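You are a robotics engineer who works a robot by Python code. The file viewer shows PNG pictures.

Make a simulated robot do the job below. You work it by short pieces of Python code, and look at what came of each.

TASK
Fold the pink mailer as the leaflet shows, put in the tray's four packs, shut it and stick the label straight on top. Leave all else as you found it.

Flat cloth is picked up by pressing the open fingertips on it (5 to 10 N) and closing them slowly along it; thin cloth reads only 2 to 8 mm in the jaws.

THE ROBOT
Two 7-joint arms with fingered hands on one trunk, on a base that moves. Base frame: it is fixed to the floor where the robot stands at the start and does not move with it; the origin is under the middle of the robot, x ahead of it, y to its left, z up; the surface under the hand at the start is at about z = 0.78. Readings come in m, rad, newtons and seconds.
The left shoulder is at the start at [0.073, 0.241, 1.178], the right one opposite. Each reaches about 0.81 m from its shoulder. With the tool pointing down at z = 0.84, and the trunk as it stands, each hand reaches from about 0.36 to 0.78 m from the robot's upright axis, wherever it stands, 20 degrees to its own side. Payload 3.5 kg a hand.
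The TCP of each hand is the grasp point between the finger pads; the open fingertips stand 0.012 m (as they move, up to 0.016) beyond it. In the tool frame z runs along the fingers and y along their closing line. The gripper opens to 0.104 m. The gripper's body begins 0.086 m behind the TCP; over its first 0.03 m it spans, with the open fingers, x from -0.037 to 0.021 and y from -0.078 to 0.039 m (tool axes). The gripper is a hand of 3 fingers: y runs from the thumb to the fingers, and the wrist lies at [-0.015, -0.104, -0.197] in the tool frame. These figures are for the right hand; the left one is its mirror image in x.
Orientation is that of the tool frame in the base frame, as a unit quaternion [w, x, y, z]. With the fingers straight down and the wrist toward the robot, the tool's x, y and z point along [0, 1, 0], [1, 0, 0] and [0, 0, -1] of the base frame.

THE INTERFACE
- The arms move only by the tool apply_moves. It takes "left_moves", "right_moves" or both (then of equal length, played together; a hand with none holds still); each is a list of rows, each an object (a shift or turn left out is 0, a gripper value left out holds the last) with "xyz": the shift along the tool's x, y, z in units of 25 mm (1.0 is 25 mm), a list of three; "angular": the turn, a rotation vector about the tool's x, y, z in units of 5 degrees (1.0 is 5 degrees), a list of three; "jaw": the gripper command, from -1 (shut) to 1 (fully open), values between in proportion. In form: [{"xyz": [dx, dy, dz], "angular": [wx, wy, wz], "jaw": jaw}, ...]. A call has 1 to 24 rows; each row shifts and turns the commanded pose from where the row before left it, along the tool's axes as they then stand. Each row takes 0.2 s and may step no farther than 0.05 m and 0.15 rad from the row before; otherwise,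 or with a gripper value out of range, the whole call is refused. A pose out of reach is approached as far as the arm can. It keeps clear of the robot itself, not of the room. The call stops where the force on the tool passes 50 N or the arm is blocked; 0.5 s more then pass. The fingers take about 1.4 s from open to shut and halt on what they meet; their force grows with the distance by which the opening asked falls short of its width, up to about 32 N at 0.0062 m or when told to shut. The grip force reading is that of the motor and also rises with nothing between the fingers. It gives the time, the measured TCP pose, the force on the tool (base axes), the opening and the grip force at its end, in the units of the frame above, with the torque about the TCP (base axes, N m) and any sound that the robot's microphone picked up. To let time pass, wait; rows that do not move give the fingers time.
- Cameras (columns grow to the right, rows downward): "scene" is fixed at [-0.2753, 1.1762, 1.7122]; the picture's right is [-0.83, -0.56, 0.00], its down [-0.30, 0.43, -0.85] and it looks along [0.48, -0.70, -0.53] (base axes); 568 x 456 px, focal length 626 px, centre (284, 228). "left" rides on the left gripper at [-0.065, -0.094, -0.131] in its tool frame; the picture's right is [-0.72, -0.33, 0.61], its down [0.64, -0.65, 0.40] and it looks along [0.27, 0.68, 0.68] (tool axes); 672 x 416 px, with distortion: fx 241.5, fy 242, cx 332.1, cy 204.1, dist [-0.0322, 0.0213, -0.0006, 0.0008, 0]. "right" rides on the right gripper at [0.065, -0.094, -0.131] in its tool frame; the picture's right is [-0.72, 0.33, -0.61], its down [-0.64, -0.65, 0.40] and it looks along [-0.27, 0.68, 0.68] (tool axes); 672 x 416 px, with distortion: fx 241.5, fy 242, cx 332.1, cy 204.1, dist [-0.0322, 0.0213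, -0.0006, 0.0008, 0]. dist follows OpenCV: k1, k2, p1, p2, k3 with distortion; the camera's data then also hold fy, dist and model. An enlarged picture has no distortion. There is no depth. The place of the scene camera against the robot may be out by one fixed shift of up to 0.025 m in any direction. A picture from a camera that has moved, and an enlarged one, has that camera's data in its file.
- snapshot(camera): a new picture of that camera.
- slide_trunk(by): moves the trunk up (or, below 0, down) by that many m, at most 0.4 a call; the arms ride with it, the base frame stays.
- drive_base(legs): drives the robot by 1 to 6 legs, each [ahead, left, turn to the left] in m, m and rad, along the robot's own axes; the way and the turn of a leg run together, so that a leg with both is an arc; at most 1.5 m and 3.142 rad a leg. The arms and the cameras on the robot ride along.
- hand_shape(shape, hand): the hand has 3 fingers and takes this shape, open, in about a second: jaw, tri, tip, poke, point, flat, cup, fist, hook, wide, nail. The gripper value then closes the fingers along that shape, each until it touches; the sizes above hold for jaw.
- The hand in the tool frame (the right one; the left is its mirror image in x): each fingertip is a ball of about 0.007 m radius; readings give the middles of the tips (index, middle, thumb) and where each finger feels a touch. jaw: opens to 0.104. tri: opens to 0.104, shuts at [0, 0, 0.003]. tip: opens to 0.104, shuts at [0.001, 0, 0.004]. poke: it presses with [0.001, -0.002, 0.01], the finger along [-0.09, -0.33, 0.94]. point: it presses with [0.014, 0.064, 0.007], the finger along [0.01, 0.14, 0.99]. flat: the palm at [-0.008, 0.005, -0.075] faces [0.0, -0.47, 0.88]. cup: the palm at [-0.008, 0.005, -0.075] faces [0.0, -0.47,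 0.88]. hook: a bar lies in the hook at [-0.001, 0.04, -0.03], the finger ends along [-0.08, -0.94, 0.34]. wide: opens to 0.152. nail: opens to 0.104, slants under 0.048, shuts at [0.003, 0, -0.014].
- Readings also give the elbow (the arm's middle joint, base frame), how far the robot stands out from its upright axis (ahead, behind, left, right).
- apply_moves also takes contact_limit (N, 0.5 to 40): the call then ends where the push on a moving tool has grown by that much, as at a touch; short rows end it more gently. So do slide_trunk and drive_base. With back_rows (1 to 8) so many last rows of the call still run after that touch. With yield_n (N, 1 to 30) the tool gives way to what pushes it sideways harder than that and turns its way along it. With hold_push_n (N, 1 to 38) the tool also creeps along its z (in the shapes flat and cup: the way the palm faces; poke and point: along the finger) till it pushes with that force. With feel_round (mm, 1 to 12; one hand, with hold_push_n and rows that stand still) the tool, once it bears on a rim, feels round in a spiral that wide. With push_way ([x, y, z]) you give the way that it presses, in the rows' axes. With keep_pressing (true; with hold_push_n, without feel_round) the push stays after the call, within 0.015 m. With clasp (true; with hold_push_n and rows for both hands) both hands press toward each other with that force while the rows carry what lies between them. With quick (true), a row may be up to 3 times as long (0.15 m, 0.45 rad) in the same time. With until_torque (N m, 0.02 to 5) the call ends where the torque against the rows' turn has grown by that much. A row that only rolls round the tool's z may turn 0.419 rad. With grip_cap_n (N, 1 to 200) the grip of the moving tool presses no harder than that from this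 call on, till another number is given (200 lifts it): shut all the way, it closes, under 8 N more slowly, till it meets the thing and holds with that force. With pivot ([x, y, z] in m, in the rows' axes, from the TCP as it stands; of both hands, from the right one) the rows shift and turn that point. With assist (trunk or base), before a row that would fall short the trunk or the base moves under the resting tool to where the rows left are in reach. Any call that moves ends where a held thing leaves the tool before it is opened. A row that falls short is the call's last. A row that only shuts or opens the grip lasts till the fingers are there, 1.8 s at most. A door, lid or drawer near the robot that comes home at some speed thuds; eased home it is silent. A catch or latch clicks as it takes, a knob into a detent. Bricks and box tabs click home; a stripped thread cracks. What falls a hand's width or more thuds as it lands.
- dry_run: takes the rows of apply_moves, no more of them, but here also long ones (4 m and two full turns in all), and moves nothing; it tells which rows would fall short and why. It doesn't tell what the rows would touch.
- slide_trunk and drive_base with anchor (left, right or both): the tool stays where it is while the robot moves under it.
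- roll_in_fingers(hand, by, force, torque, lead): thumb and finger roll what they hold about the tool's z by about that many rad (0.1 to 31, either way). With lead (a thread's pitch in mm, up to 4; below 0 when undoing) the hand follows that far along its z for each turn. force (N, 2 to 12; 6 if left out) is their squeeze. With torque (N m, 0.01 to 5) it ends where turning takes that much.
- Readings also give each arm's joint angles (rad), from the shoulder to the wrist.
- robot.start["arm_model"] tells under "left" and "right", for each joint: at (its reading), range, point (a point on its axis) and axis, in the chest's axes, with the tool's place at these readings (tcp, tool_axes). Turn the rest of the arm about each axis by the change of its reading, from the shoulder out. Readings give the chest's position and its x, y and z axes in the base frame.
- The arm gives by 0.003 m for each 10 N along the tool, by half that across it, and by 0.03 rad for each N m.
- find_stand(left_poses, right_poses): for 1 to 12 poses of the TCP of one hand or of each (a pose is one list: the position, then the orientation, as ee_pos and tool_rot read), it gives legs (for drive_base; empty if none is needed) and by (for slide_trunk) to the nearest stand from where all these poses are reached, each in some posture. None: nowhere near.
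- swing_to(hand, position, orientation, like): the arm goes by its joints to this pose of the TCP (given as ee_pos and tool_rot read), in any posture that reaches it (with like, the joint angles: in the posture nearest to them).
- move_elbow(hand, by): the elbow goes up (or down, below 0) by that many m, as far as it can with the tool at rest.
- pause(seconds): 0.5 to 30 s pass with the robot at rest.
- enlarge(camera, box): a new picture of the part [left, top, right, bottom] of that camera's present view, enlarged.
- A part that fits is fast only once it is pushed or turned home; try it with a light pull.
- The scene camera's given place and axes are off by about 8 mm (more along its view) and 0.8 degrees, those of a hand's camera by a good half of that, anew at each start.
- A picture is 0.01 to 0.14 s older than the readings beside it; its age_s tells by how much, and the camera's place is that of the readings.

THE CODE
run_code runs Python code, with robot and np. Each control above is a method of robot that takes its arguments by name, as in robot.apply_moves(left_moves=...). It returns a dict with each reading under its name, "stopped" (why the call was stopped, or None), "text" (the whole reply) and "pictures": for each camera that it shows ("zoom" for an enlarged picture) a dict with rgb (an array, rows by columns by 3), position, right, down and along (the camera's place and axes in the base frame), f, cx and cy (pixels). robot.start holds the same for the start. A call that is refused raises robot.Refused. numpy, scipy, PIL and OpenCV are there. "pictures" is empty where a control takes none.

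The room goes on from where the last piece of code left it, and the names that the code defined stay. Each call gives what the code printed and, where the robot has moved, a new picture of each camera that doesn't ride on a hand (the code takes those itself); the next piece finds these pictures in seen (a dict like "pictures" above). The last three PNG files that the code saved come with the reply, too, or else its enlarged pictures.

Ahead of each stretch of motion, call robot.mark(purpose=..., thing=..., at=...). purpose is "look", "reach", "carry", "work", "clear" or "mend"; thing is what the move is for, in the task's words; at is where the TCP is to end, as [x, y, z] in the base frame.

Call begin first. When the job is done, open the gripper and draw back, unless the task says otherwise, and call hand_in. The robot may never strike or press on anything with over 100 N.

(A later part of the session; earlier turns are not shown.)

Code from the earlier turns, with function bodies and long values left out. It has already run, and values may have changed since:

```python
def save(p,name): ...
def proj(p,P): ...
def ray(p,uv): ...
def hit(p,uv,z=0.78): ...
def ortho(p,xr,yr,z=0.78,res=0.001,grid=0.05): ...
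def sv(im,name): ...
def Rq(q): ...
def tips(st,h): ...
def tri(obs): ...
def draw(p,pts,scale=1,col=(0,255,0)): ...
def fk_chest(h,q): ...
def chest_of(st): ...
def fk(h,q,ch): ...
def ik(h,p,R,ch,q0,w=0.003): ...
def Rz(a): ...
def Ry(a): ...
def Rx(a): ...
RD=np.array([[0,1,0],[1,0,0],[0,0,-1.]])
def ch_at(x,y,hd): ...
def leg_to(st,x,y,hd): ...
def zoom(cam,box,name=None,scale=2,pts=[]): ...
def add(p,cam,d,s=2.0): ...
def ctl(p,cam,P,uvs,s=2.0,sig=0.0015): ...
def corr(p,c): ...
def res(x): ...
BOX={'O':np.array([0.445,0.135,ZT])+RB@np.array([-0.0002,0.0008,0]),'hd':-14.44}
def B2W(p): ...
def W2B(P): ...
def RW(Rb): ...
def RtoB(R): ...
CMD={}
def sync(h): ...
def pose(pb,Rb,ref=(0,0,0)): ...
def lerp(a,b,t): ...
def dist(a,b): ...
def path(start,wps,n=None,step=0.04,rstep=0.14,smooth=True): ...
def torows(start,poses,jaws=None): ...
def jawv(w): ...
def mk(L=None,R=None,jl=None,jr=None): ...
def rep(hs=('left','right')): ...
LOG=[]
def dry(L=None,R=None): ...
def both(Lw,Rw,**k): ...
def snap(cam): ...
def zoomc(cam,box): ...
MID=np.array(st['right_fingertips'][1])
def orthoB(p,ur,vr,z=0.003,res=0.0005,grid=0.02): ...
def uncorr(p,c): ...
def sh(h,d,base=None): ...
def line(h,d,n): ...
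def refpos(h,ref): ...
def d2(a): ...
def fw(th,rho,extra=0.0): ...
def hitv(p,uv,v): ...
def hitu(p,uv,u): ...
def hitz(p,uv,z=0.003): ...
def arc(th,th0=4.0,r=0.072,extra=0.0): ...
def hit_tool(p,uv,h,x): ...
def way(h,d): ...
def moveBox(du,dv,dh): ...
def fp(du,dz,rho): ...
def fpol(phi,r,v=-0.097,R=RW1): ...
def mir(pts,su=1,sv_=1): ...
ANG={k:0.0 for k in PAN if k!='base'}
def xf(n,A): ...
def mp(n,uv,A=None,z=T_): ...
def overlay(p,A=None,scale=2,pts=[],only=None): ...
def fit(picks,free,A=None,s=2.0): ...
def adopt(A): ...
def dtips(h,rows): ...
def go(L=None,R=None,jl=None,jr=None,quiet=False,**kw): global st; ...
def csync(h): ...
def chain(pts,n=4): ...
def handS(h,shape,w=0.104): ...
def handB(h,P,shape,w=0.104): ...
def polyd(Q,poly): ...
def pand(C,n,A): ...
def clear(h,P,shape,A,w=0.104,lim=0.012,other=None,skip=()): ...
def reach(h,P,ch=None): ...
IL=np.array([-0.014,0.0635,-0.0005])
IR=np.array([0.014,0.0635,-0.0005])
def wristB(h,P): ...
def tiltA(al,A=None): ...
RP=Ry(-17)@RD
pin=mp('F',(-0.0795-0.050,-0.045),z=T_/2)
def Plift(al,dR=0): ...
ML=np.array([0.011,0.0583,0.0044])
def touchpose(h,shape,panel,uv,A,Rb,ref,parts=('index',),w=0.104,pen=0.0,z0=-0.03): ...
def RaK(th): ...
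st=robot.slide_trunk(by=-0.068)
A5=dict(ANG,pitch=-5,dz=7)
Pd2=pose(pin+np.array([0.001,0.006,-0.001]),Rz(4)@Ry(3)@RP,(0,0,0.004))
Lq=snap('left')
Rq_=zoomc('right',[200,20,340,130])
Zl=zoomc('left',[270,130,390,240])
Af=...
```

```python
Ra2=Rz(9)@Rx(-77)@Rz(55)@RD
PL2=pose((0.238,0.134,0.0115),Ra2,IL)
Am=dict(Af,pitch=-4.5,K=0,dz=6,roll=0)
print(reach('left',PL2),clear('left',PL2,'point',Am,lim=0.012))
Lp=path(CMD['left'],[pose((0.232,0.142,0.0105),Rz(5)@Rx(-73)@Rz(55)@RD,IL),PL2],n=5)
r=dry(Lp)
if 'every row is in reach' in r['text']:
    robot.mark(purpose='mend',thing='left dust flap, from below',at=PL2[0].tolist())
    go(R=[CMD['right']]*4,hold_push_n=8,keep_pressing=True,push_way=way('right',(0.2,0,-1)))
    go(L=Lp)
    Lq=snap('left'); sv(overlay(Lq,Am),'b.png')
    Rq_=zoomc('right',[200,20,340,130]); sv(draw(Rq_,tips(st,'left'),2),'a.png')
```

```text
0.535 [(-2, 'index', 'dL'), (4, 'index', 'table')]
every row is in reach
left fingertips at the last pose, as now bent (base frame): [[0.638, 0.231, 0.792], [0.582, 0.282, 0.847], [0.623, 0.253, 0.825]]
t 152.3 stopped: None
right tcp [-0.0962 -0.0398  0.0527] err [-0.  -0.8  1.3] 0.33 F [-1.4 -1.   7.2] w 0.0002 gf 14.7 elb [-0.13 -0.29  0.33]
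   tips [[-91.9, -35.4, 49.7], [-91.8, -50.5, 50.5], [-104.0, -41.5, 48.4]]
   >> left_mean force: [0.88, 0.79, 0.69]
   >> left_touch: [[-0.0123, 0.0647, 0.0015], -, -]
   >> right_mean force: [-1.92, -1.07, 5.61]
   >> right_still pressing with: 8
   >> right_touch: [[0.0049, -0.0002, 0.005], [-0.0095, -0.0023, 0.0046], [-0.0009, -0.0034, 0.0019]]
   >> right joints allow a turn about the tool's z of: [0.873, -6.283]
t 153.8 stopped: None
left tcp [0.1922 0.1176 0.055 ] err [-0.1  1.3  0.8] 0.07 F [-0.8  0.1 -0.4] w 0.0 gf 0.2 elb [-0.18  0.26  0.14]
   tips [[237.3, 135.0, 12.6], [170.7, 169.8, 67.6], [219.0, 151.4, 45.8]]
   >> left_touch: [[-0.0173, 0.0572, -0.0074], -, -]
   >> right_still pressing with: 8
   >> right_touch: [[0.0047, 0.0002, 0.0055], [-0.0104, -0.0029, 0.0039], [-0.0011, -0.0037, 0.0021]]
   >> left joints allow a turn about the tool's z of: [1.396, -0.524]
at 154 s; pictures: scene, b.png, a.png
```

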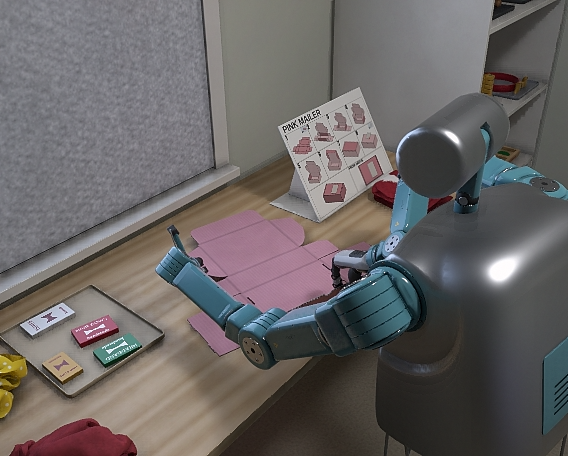

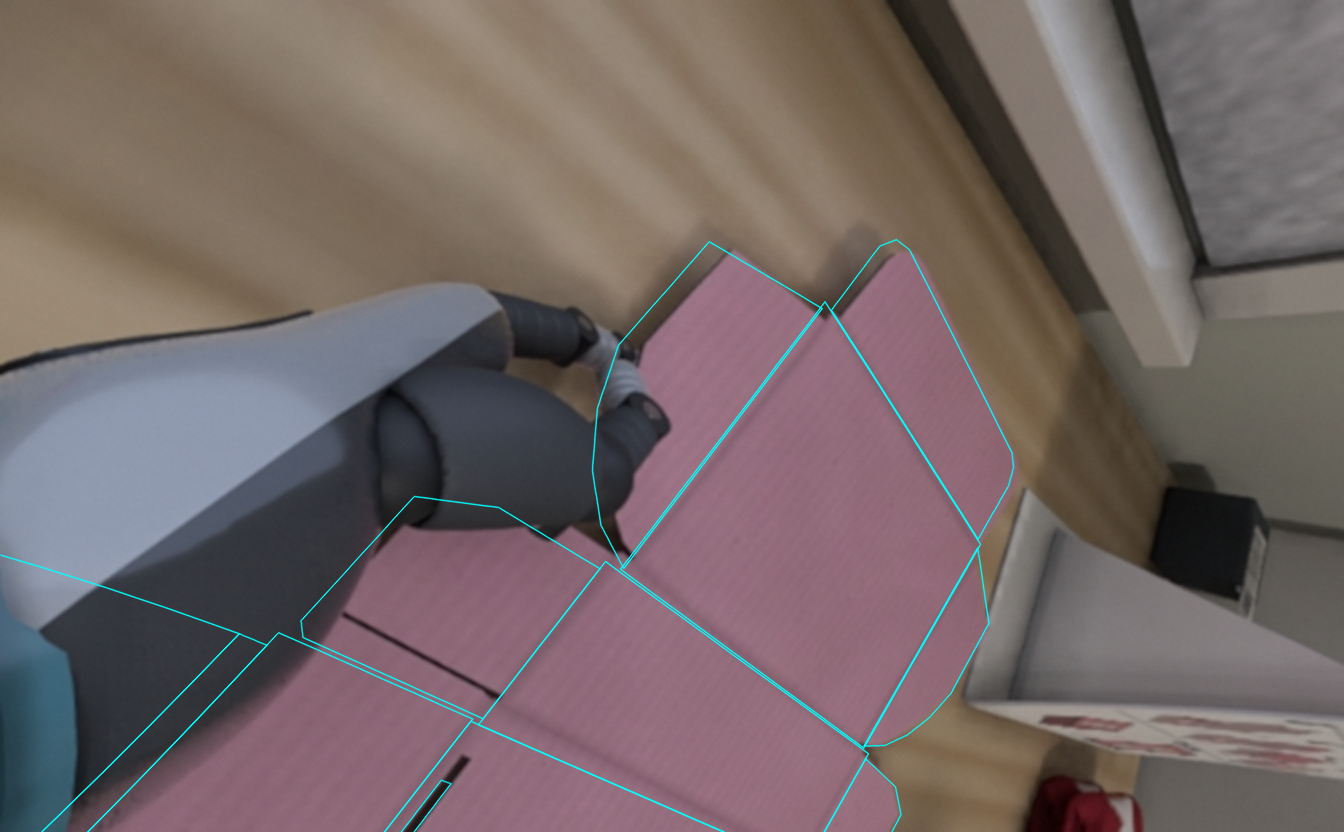

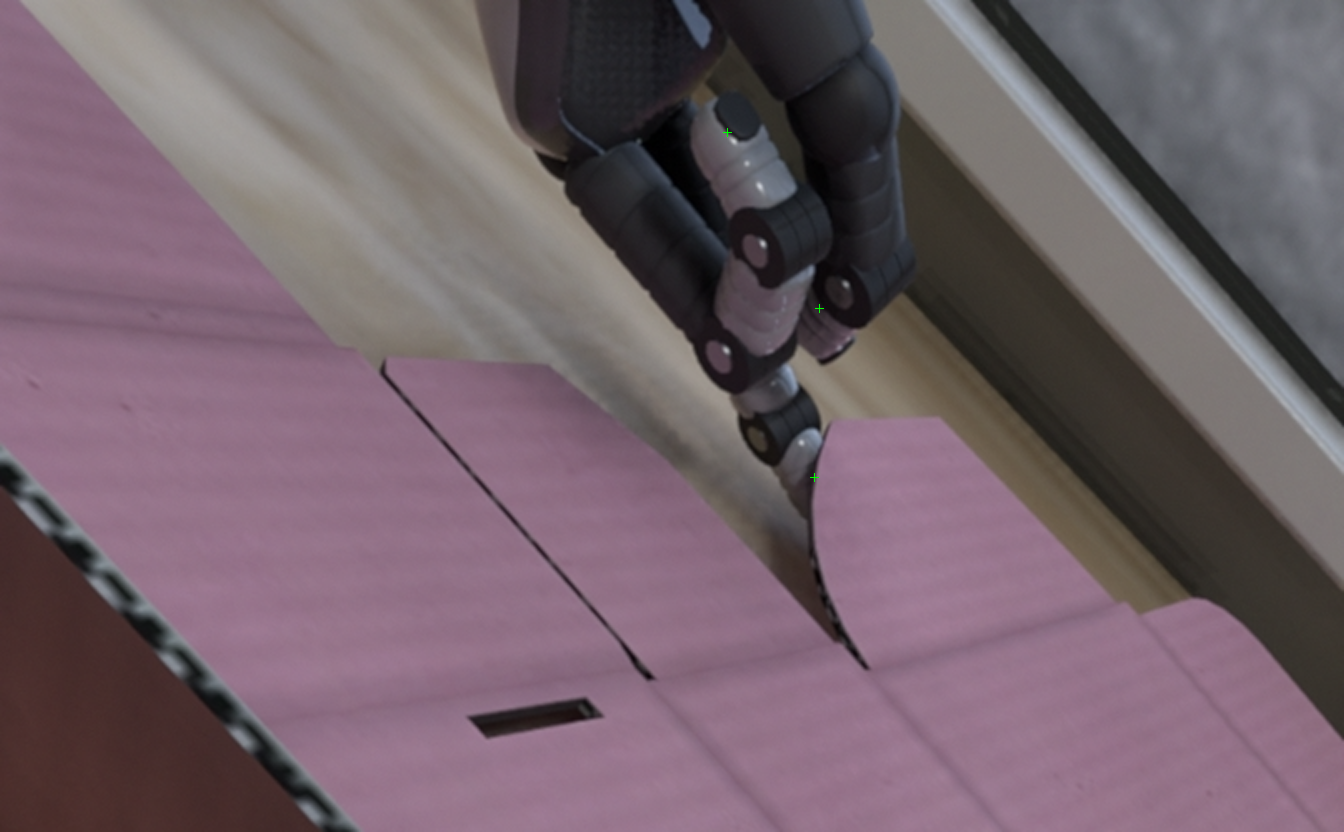

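```python
Zp=zoomc('left',[560,225,660,325]); sv(draw(Zp,[],2),'a.png'); ZP1=Zp
Rq2=snap('right')
Af=fit([(Lq,'dL',(0.277,0.176),(733,250)),(Lq,'dL',(0.219,0.176),(640,356)),(Lq,'dL',(0.305,0.112),(825,320)),(Lq,'dR',(0.277,-0.176),(989,627)),(Lq,'dL',(0.155,0.112),(631,556)),(Lq,'K',(0.082,0.121),(498,696)),(Lq,'base',(0.058,0.1168),(466,759)),
 (Rq_,'dL',(0.277,0.176),(940,417)),(Rq_,'dL',(0.219,0.176),(830,421)),(Rq_,'base',(0.0254,0.1168),(476,727)),(Rq_,'base',(0.058,0.1168),(595,708)),(Rq_,'eKL',(0.1337,0.1945),(549,365))],['du','dv','dh','dz','K','pitch','roll'],Am)
for q in((0.219,0.176),(0.23,0.176),(0.277,0.176)): print(mp('dL',q,Af,0))
print(mp('base',(-0.0795,0),Af,0))
sv(overlay(Rq2,Af),'b.png')
```

```text
{'du': np.float64(4.7), 'dv': np.float64(-7.9), 'dh': np.float64(-6.4), 'dz': np.float64(3.8), 'K': np.float64(6.3), 'pitch': np.float64(0.2), 'roll': np.float64(0.1)} res mm [-1.2  1.4  0.6 -2.6  5.9 -0.7 -0.8  2.3  3.3  2.3  2.4  0.2  1.3 -0.8 -3.6 -0.6 -3.   0.1  0.6 -0.  -0.4  0.4 -1.1 -1.1]
[0.2413 0.1427 0.019 ]
[0.2521 0.1415 0.0201]
[0.2986 0.1363 0.0252]
[-0.0743  0.0009  0.004 ]
at 154 s; pictures: a.png, b.png
```

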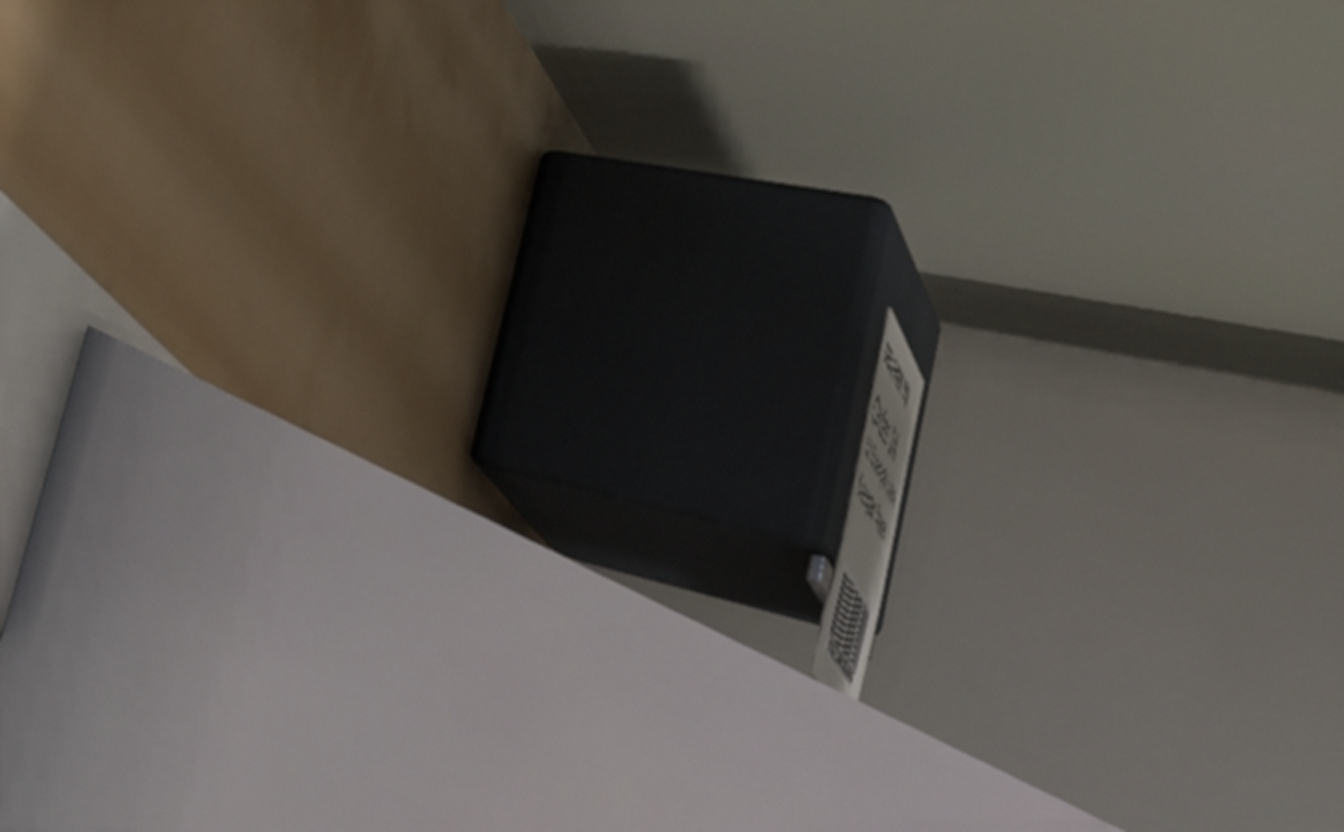

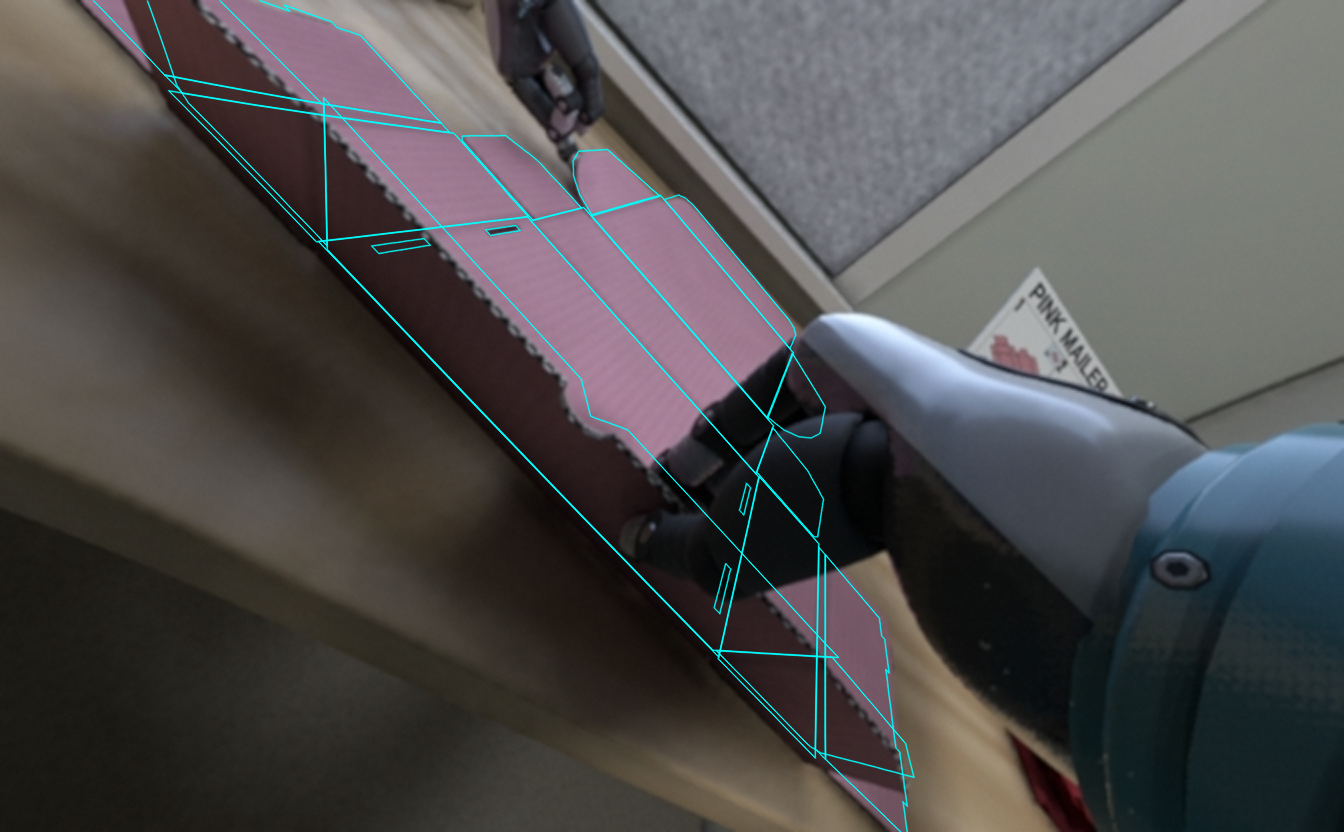

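```python
rep()
print(st['text'])
```

```text
t 153.8 stopped: None
left tcp [0.1922 0.1176 0.055 ] err [-0.1  1.3  0.8] 0.07 F [-0.8  0.1 -0.4] w 0.0 gf 0.2 elb [-0.18  0.26  0.14]
   tips [[237.3, 135.0, 12.6], [170.7, 169.8, 67.6], [219.0, 151.4, 45.8]]
right tcp [-0.0961 -0.0386  0.0512] err [-0.6  0.8  2.7] 0.32 F [-2.2  0.1  5.9] w 0.0002 gf 14.7 elb [-0.13 -0.29  0.33]
   tips [[-91.8, -34.1, 48.2], [-91.7, -49.2, 49.0], [-104.1, -38.7, 45.5]]
   >> left_touch: [[-0.0173, 0.0572, -0.0074], -, -]
   >> right_still pressing with: 8
   >> right_touch: [[0.0047, 0.0002, 0.0055], [-0.0104, -0.0029, 0.0039], [-0.0011, -0.0037, 0.0021]]
   >> left joints allow a turn about the tool's z of: [1.396, -0.524]
time: 153.8
left_ee_pos: [0.5903, 0.2266, 0.835]
left_tool_rot: [0.165, 0.263, 0.737, -0.601]
left_ft_force: [-0.7, 0.3, -0.4]
left_moment: [0.02, 0.03, 0.0]
left_gripper_width: 0.0
left_finger_force: 0.2
left_shape: point
left_fingertips: [[-0.0137, 0.0628, -0.0004], [0.0107, -0.0075, -0.0564], [-0.0171, 0.0309, -0.0264]]
left_touch: [[-0.0173, 0.0572, -0.0074], -, -]
left_joint angles: [0.986, 0.042, 0.093, 1.028, 0.681, -1.33, 1.29]
left_elbow: [0.2597, 0.451, 0.9181]
right_ee_pos: [0.2739, 0.1408, 0.8312]
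right_tool_rot: [0.095, 0.757, 0.641, 0.079]
right_ft_force: [-2.1, 0.6, 5.9]
right_still pressing with: 8
right_moment: [0.01, -0.06, -0.07]
right_gripper_width: 0.0002
right_finger_force: 14.7
right_shape: jaw
right_fingertips: [[0.0042, 0.0037, 0.004], [-0.0109, 0.003, 0.0031], [0.0004, -0.0092, 0.0035]]
right_touch: [[0.0047, 0.0002, 0.0055], [-0.0104, -0.0029, 0.0039], [-0.0011, -0.0037, 0.0021]]
right_joint angles: [1.836, 0.257, -2.11, 2.36, 0.457, -1.667, 2.19]
right_elbow: [0.1808, -0.0974, 1.1125]
left joints allow a turn about the tool's z of: [1.396, -0.524]
trunk travel left (down, up): [-0.211, 0.543]
robot x, y, heading: [-0.1246, 0.2878, -0.263]
stands out: [0.761, 0.24, 0.34, 0.369]
chest position: [-0.0517, 0.2682, 1.1171]
chest axes: [[0.9449, -0.2519, -0.209], [0.2576, 0.9663, -0.0001], [0.2019, -0.0538, 0.9779]]
at 154 s; pictures: none, as the robot has not moved
```

```python
pS=snap('scene'); pL=snap('left'); pR=snap('right')
c=proj(pS,B2W((0.08,0,0.02))); print(c)
zS=zoomc('scene',[int(c[0]-130),int(c[1]-110),int(c[0]+130),int(c[1]+100)])
sv(overlay(zS,Af),'a.png'); sv(overlay(pL,Af),'b.png'); sv(overlay(pR,Af),'c.png')
```

```text
[277.205  275.5136]
at 154 s; pictures: a.png, b.png, c.png
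```

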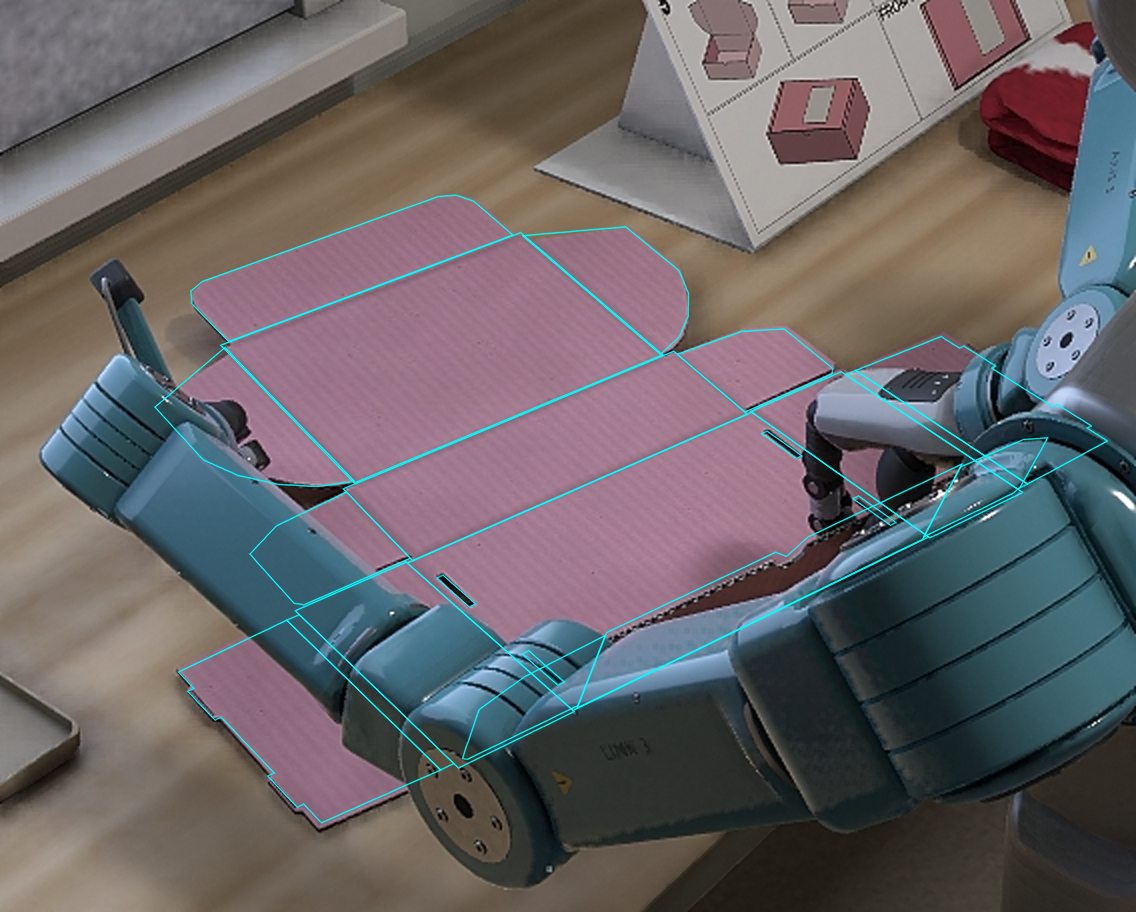

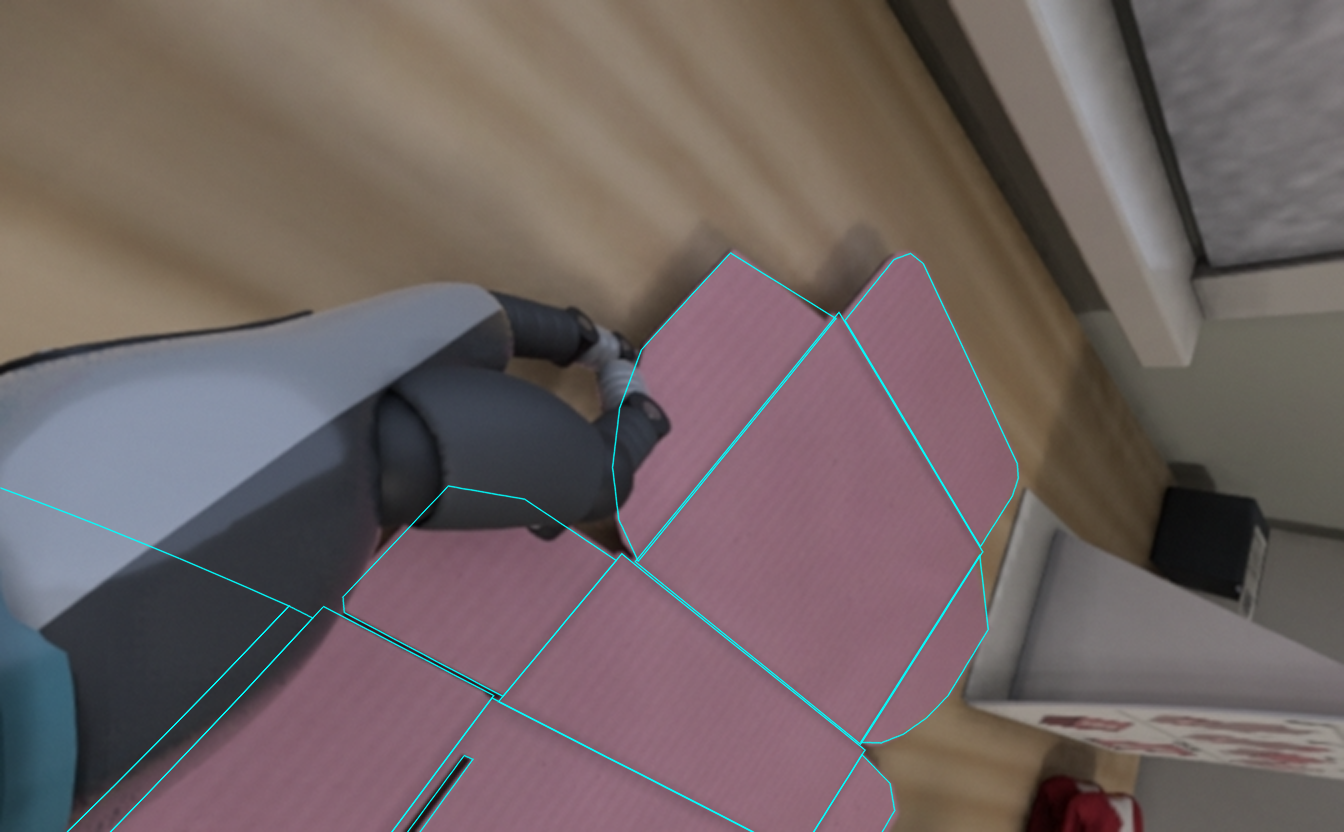

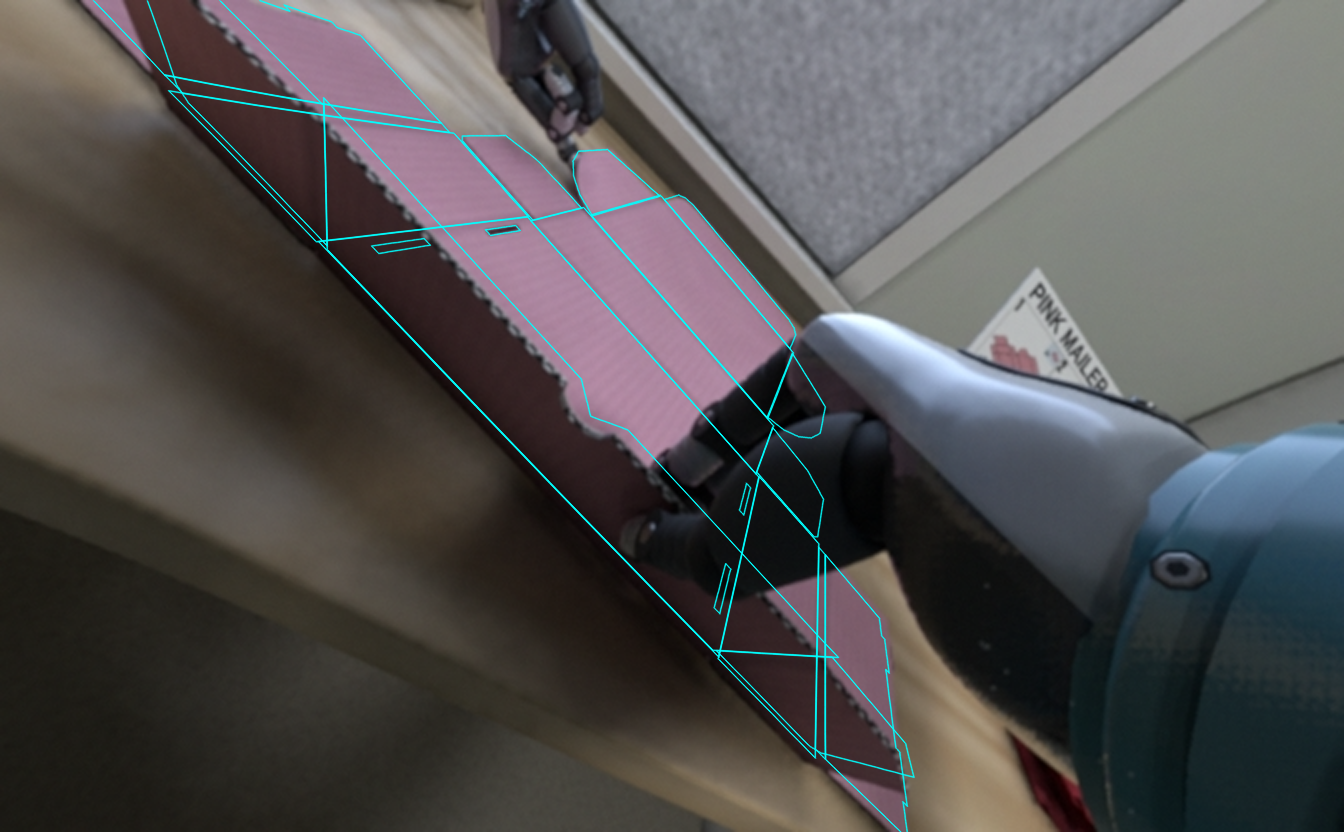

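```python
A_=dict(ANG); A_.update(du=2.5,dv=-8,dh=-6.5,K=7.0,F=70.5); adopt(A_)
csync('right'); rep()
print(BOX)
print(np.round(RtoB(CMD['right'][1].T).T,3) if False else '')
RB=lambda R: RW(np.eye(3)).T@R
print(np.round(RB(CMD['right'][1]),3)); print(np.round(RB(CMD['left'][1]),3))
print(np.round(Ry(-14)@RD,3))
print(MID,ML,IL,IR)
for uu,pit in[(-0.025,14),(-0.02,10),(-0.015,8),(-0.02,5)]:
    P=pose((uu,-0.02,0.0098),Ry(-pit)@Rz(8)@RD,(0,0,0.004))
    for K,l in[(7,0),(100,20),(110,20)]:
        A=dict(ANG);A.update(K=K,lid=l)
        print(uu,pit,K,clear('right',P,'jaw',A,w=0.0,lim=0.02,skip=('base',)),reach('right',P))
```

```text
t 153.8 stopped: None
left tcp [0.1743 0.1462 0.055 ] err [-0.3  1.3  0.8] 0.07 F [-0.8  0.  -0.4] w 0.0 gf 0.2 elb [-0.21  0.25  0.14]
   tips [[217.1, 168.6, 12.6], [147.0, 195.7, 67.6], [197.0, 182.8, 45.8]]
right tcp [-0.0945 -0.0415  0.0512] err [-1.4  0.6  3.2] 0.34 F [-2.2 -0.1  5.9] w 0.0002 gf 14.7 elb [-0.1  -0.3   0.33]
   tips [[-90.7, -36.6, 48.2], [-88.9, -51.6, 49.0], [-102.5, -42.6, 45.5]]
   >> left_touch: [[-0.0173, 0.0572, -0.0074], -, -]
   >> right_still pressing with: 8
   >> right_touch: [[0.0047, 0.0002, 0.0055], [-0.0104, -0.0029, 0.0039], [-0.0011, -0.0037, 0.0021]]
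   >> left joints allow a turn about the tool's z of: [1.396, -0.524]
{'O': array([0.3768, 0.1479, 0.78  ]), 'hd': np.float64(-19.770910357522364)}

[[-0.182  0.954  0.238]
 [ 0.983  0.177  0.043]
 [-0.001  0.241 -0.97 ]]
[[-0.824  0.503  0.26 ]
 [-0.095  0.331 -0.939]
 [-0.559 -0.798 -0.225]]
[[ 0.     0.97   0.242]
 [ 1.     0.     0.   ]
 [ 0.     0.242 -0.97 ]]
[-0.0113  0.0591  0.0041] [0.011  0.0583 0.0044] [-0.014   0.0635 -0.0005] [ 0.014   0.0635 -0.0005]
-0.025 14 7 [(1, 'thumb', 'table'), (4, 'index', 'table'), (5, 'middle', 'table'), (13, 'thumb', 'F')] 0.355
-0.025 14 100 [(1, 'thumb', 'table'), (4, 'index', 'table'), (5, 'middle', 'table'), (13, 'thumb', 'F')] 0.355
-0.025 14 110 [(1, 'thumb', 'table'), (4, 'index', 'table'), (5, 'middle', 'table'), (13, 'thumb', 'F')] 0.355
-0.02 10 7 [(2, 'thumb', 'table'), (4, 'index', 'table'), (4, 'middle', 'table')] 0.363
-0.02 10 100 [(2, 'thumb', 'table'), (4, 'index', 'table'), (4, 'middle', 'table')] 0.363
-0.02 10 110 [(2, 'thumb', 'table'), (4, 'index', 'table'), (4, 'middle', 'table'), (13, 'middle', 'lid'), (13, 'palm2', 'lid'), (14, 'palm', 'lid'), (18, 'index', 'lid')] 0.363
-0.015 8 7 [(2, 'thumb', 'table'), (4, 'index', 'table'), (4, 'middle', 'table')] 0.369
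-0.015 8 100 [(2, 'thumb', 'table'), (4, 'index', 'table'), (4, 'middle', 'table')] 0.369
-0.015 8 110 [(2, 'thumb', 'table'), (4, 'index', 'table'), (4, 'middle', 'table'), (7, 'palm', 'lid'), (7, 'palm2', 'lid'), (8, 'middle', 'lid'), (12, 'index', 'lid'), (18, 'wrist', 'tuck'), (19, 'wrist', 'lid')] 0.369
-0.02 5 7 [(2, 'thumb', 'table'), (3, 'index', 'table'), (4, 'middle', 'table')] 0.37
-0.02 5 100 [(2, 'thumb', 'table'), (3, 'index', 'table'), (4, 'middle', 'table')] 0.37
-0.02 5 110 [(2, 'thumb', 'table'), (3, 'index', 'table'), (4, 'middle', 'table'), (7, 'palm2', 'lid'), (8, 'palm', 'lid'), (9, 'middle', 'lid'), (10, 'wrist', 'tuck'), (13, 'index', 'lid'), (15, 'wrist', 'lid')] 0.37
at 154 s; pictures: scene
```

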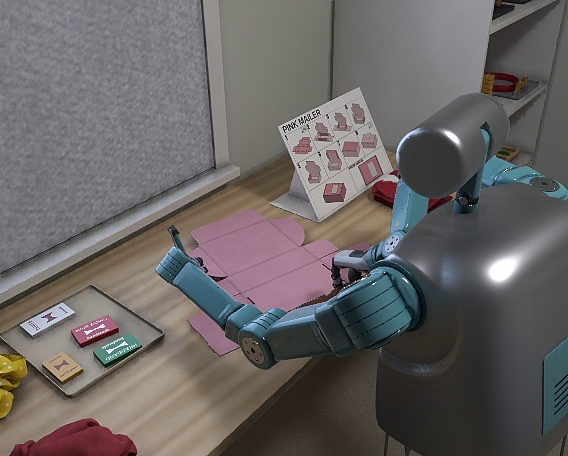

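```python
Rh=Rz(10)@Ry(-10)@RD
tip=(0,0,0.004)
p0=refpos('right',tip); print(p0)
W=[(CMD['right'][0]+RW(np.array([-0.011,0,0.036])),CMD['right'][1]),
   pose((-0.07,-0.036,0.084),Rz(10)@Ry(-12)@RD,tip),
   pose((-0.03,-0.026,0.05),Rh,tip),
   pose((-0.02,-0.024,0.018),Rh,tip)]
P=path(CMD['right'],W,step=0.028)
js=[jawv(0.022)]*2+[-1]*(len(P)-2)
for p,j in zip(P,js): print(np.round(W2B(p[0]),3),clear('right',p,'jaw',ANG,w=0.02,lim=0.008,skip=('base',)))
robot.mark(purpose='reach',thing='pink mailer base',at=W[-1][0].tolist())
go(R=[CMD['right']]+P,jr=[jawv(0.022)]+js,grip_cap_n=200)
robot.mark(purpose='work',thing='pink mailer base',at=W[-1][0].tolist())
go(R=[CMD['right']]*5,hold_push_n=20,push_way=way('right',(0,0,-1)),keep_pressing=True)
rep(('left',))
pS=snap('scene'); pL=snap('left'); pR=snap('right')
zS=zoomc('scene',[147,165,407,375])
sv(overlay(zS),'a.png'); sv(overlay(pL),'b.png'); sv(overlay(pR),'c.png')
```

```text
[-0.0922 -0.042   0.0441]
[-0.101 -0.042  0.073] [(5, 'thumb', 'F')]
[-0.089 -0.039  0.086] [(1, 'thumb', 'F')]
[-0.065 -0.035  0.083] []
[-0.045 -0.03   0.066] []
[-0.029 -0.026  0.047] []
[-0.021 -0.024  0.022] []
t 156.8 stopped: None
right tcp [-0.0219 -0.0235  0.0225] err [-1.2  0.6  0.6] 0.22 F [-0.1 -0.6  1.8] w 0.006 gf 5.2 elb [-0.1  -0.31  0.33]
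   tips [[-21.9, -17.2, 19.4], [-16.1, -32.9, 19.7], [-32.6, -25.5, 19.1]]
   >> right_touch: [[0.008, -0.0005, 0.008], -, [-0.0002, -0.0071, 0.0049]]
   >> right joints allow a turn about the tool's z of: [1.571, -1.396]
t 158.3 stopped: None
right tcp [-0.0221 -0.0213  0.0136] err [-1.4  2.9 -8.3] 0.68 F [-4.   1.3 16.3] w 0.0002 gf 15.6 elb [-0.1  -0.31  0.31]
   tips [[-23.0, -16.7, 10.4], [-21.4, -32.4, 11.8], [-30.3, -23.6, 10.7]]
   >> left_mean force: [0.12, -0.22, 0.07]
   >> right_mean force: [-2.36, -0.25, 10.72]
   >> right_still pressing with: 20
   >> right_touch: [[0.0063, -0.0005, 0.0073], -, [-0.0018, -0.0074, 0.0066]]
   >> right joints allow a turn about the tool's z of: [1.571, -6.283]
t 158.3 stopped: None
left tcp [0.1731 0.1453 0.0549] err [-1.4  0.3  0.7] 0.07 F [-0.  -1.2  0.1] w 0.0958 gf 0.1 elb [-0.21  0.25  0.14]
   tips [[216.1, 167.6, 13.0], [145.8, 194.8, 67.5], [195.9, 181.9, 45.7]]
   >> left_mean force: [0.12, -0.22, 0.07]
   >> right_mean force: [-2.36, -0.25, 10.72]
   >> right_still pressing with: 20
   >> right_touch: [[0.0063, -0.0005, 0.0073], -, [-0.0018, -0.0074, 0.0066]]
   >> right joints allow a turn about the tool's z of: [1.571, -6.283]
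at 158 s; pictures: scene, a.png, b.png, c.png
```

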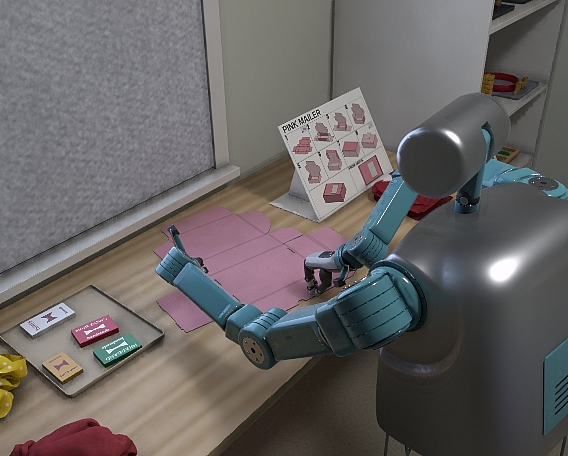

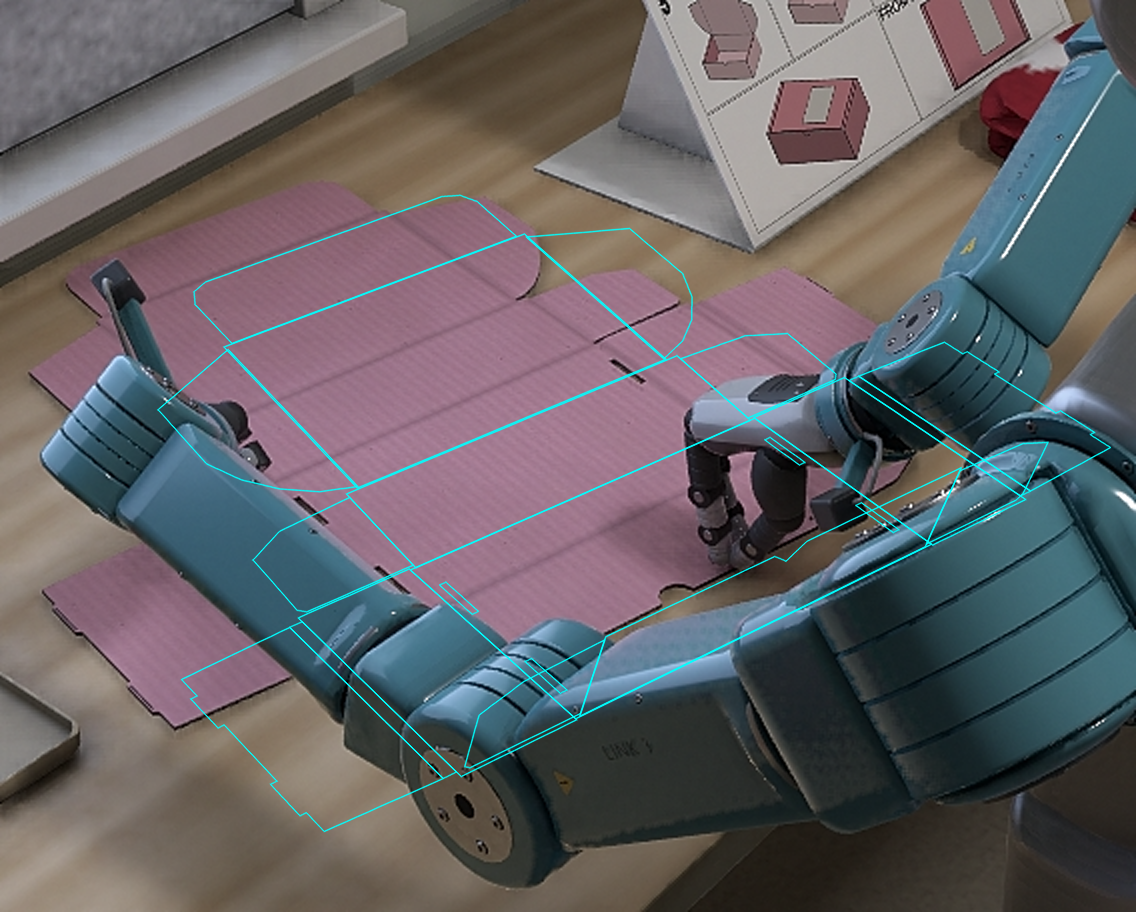

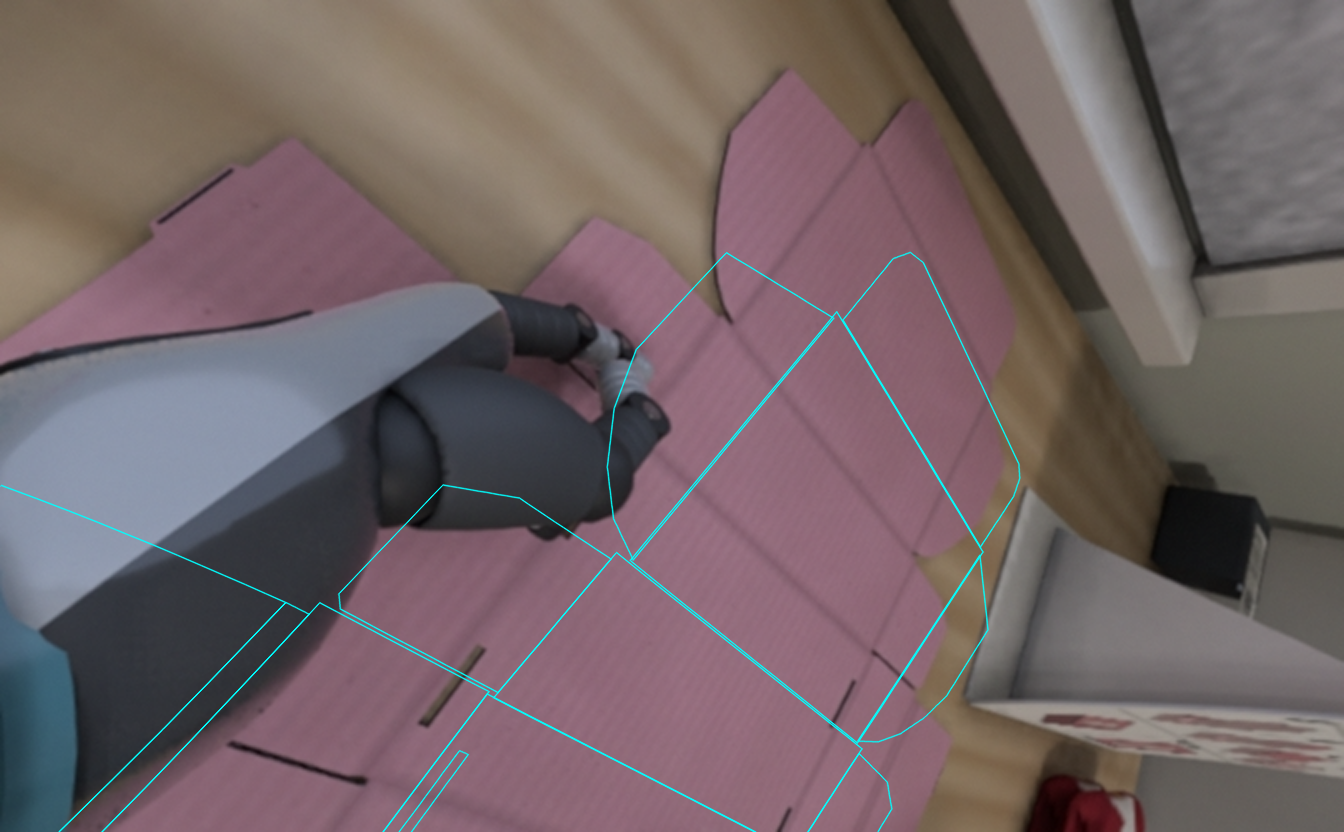

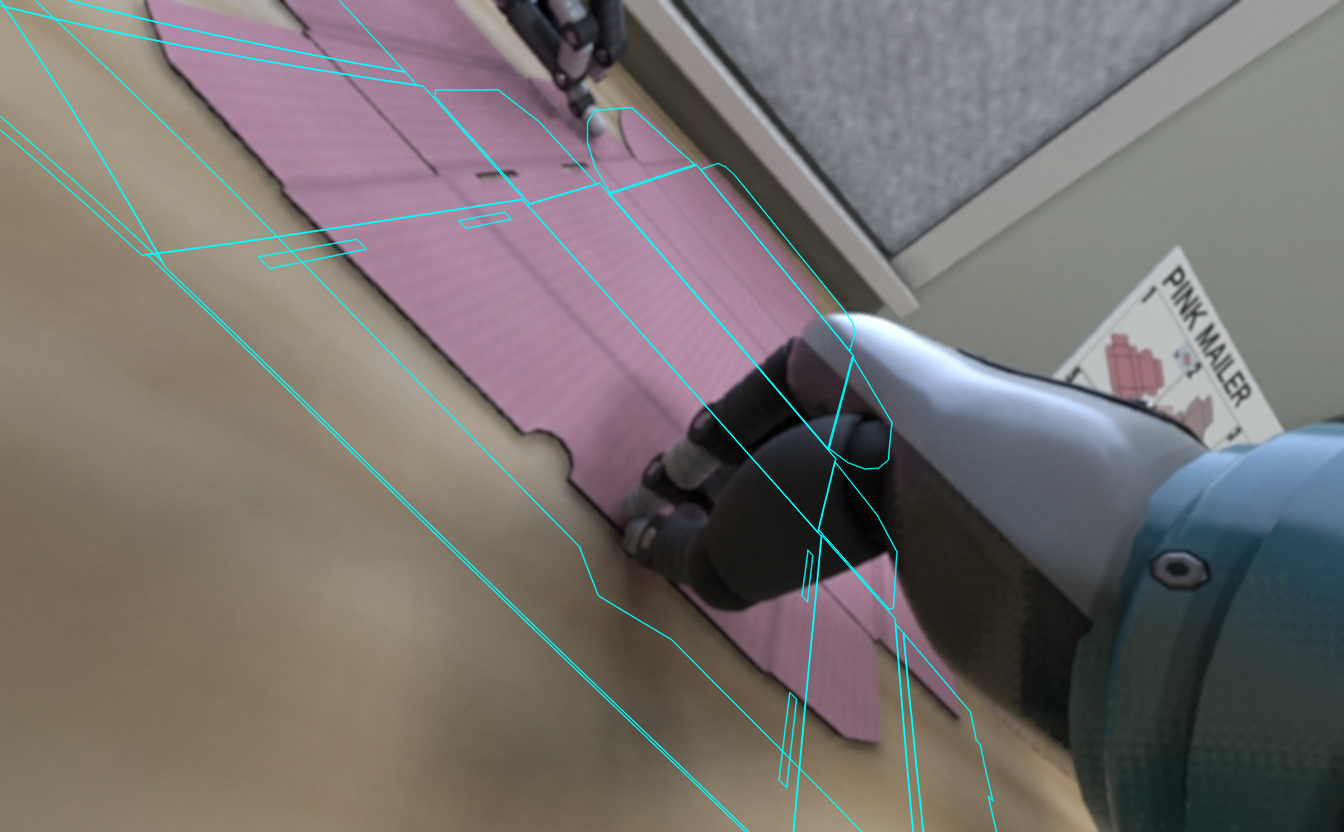

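```python
sv(draw(zS,[],2),'a.png'); sv(draw(pL,[],2),'b.png'); sv(draw(pR,[],2),'c.png')
A0=dict(ANG); A0.update(F=0,K=0,du=120,dv=20,dh=0)
picks=[(zS,'iL',(-0.073,0.2737),(176,726)),(zS,'iL',(0.073,0.2737),(44,595)),(zS,'dL',(0.277,0.176),(30,374)),(zS,'iR',(0.073,-0.2737),(781,269)),(zS,'F',(-0.1522,0.011),(660,590)),
 (pL,'dL',(0.277,0.176),(790,68)),(pL,'dL',(0.219,0.176),(730,133)),(pL,'iL',(0.073,0.2737),(294,139)),(pL,'eKL',(0.1337,0.1945),(598,218)),(pR,'F',(-0.1522,0.011),(527,432)),(pR,'F',(-0.1522,-0.011),(572,481))]
A1=fit(picks,['du','dv','dh'],A0)
A2=fit(picks,['du','dv','dh','pitch','dz','F'],A1)
sv(overlay(zS,A1),'a.png'); sv(overlay(pL,A1),'b.png'); sv(overlay(pR,A1),'c.png')
print(LOG[-2]['text'][:200])
```

```text
{'du': np.float64(121.9), 'dv': np.float64(22.9), 'dh': np.float64(1.6)} res mm [-0.2  0.2 -0.6 -2.4 -1.  -0.5  1.9  0.9  1.7  7.6  0.1 -0.6  0.3  0.4 -0.1 -0.9 -1.3 -0.3  1.3  2.2  0.8  0.3]
{'du': np.float64(121.9), 'dv': np.float64(22.9), 'dh': np.float64(1.5), 'pitch': np.float64(0.1), 'dz': np.float64(-0.2), 'F': np.float64(1.4)} res mm [-0.3  0.2 -0.6 -2.2 -0.9 -0.1  1.9  1.2  1.6  6.2 -0.3 -0.3  0.1  0.6  0.1 -0.8 -1.4 -0.2  2.3  1.3  1.9 -0.5]
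time: 156.8
left_ee_pos: [0.5903, 0.2265, 0.8346]
left_tool_rot: [0.165, 0.263, 0.737, -0.601]
left_ft_force: [-0.3, 0.1, 1.2]
left_moment: [-0.03, -0.03, -0.03]
left_gripper_width: 0.0958
left_finger
at 158 s; pictures: a.png, b.png, c.png
```

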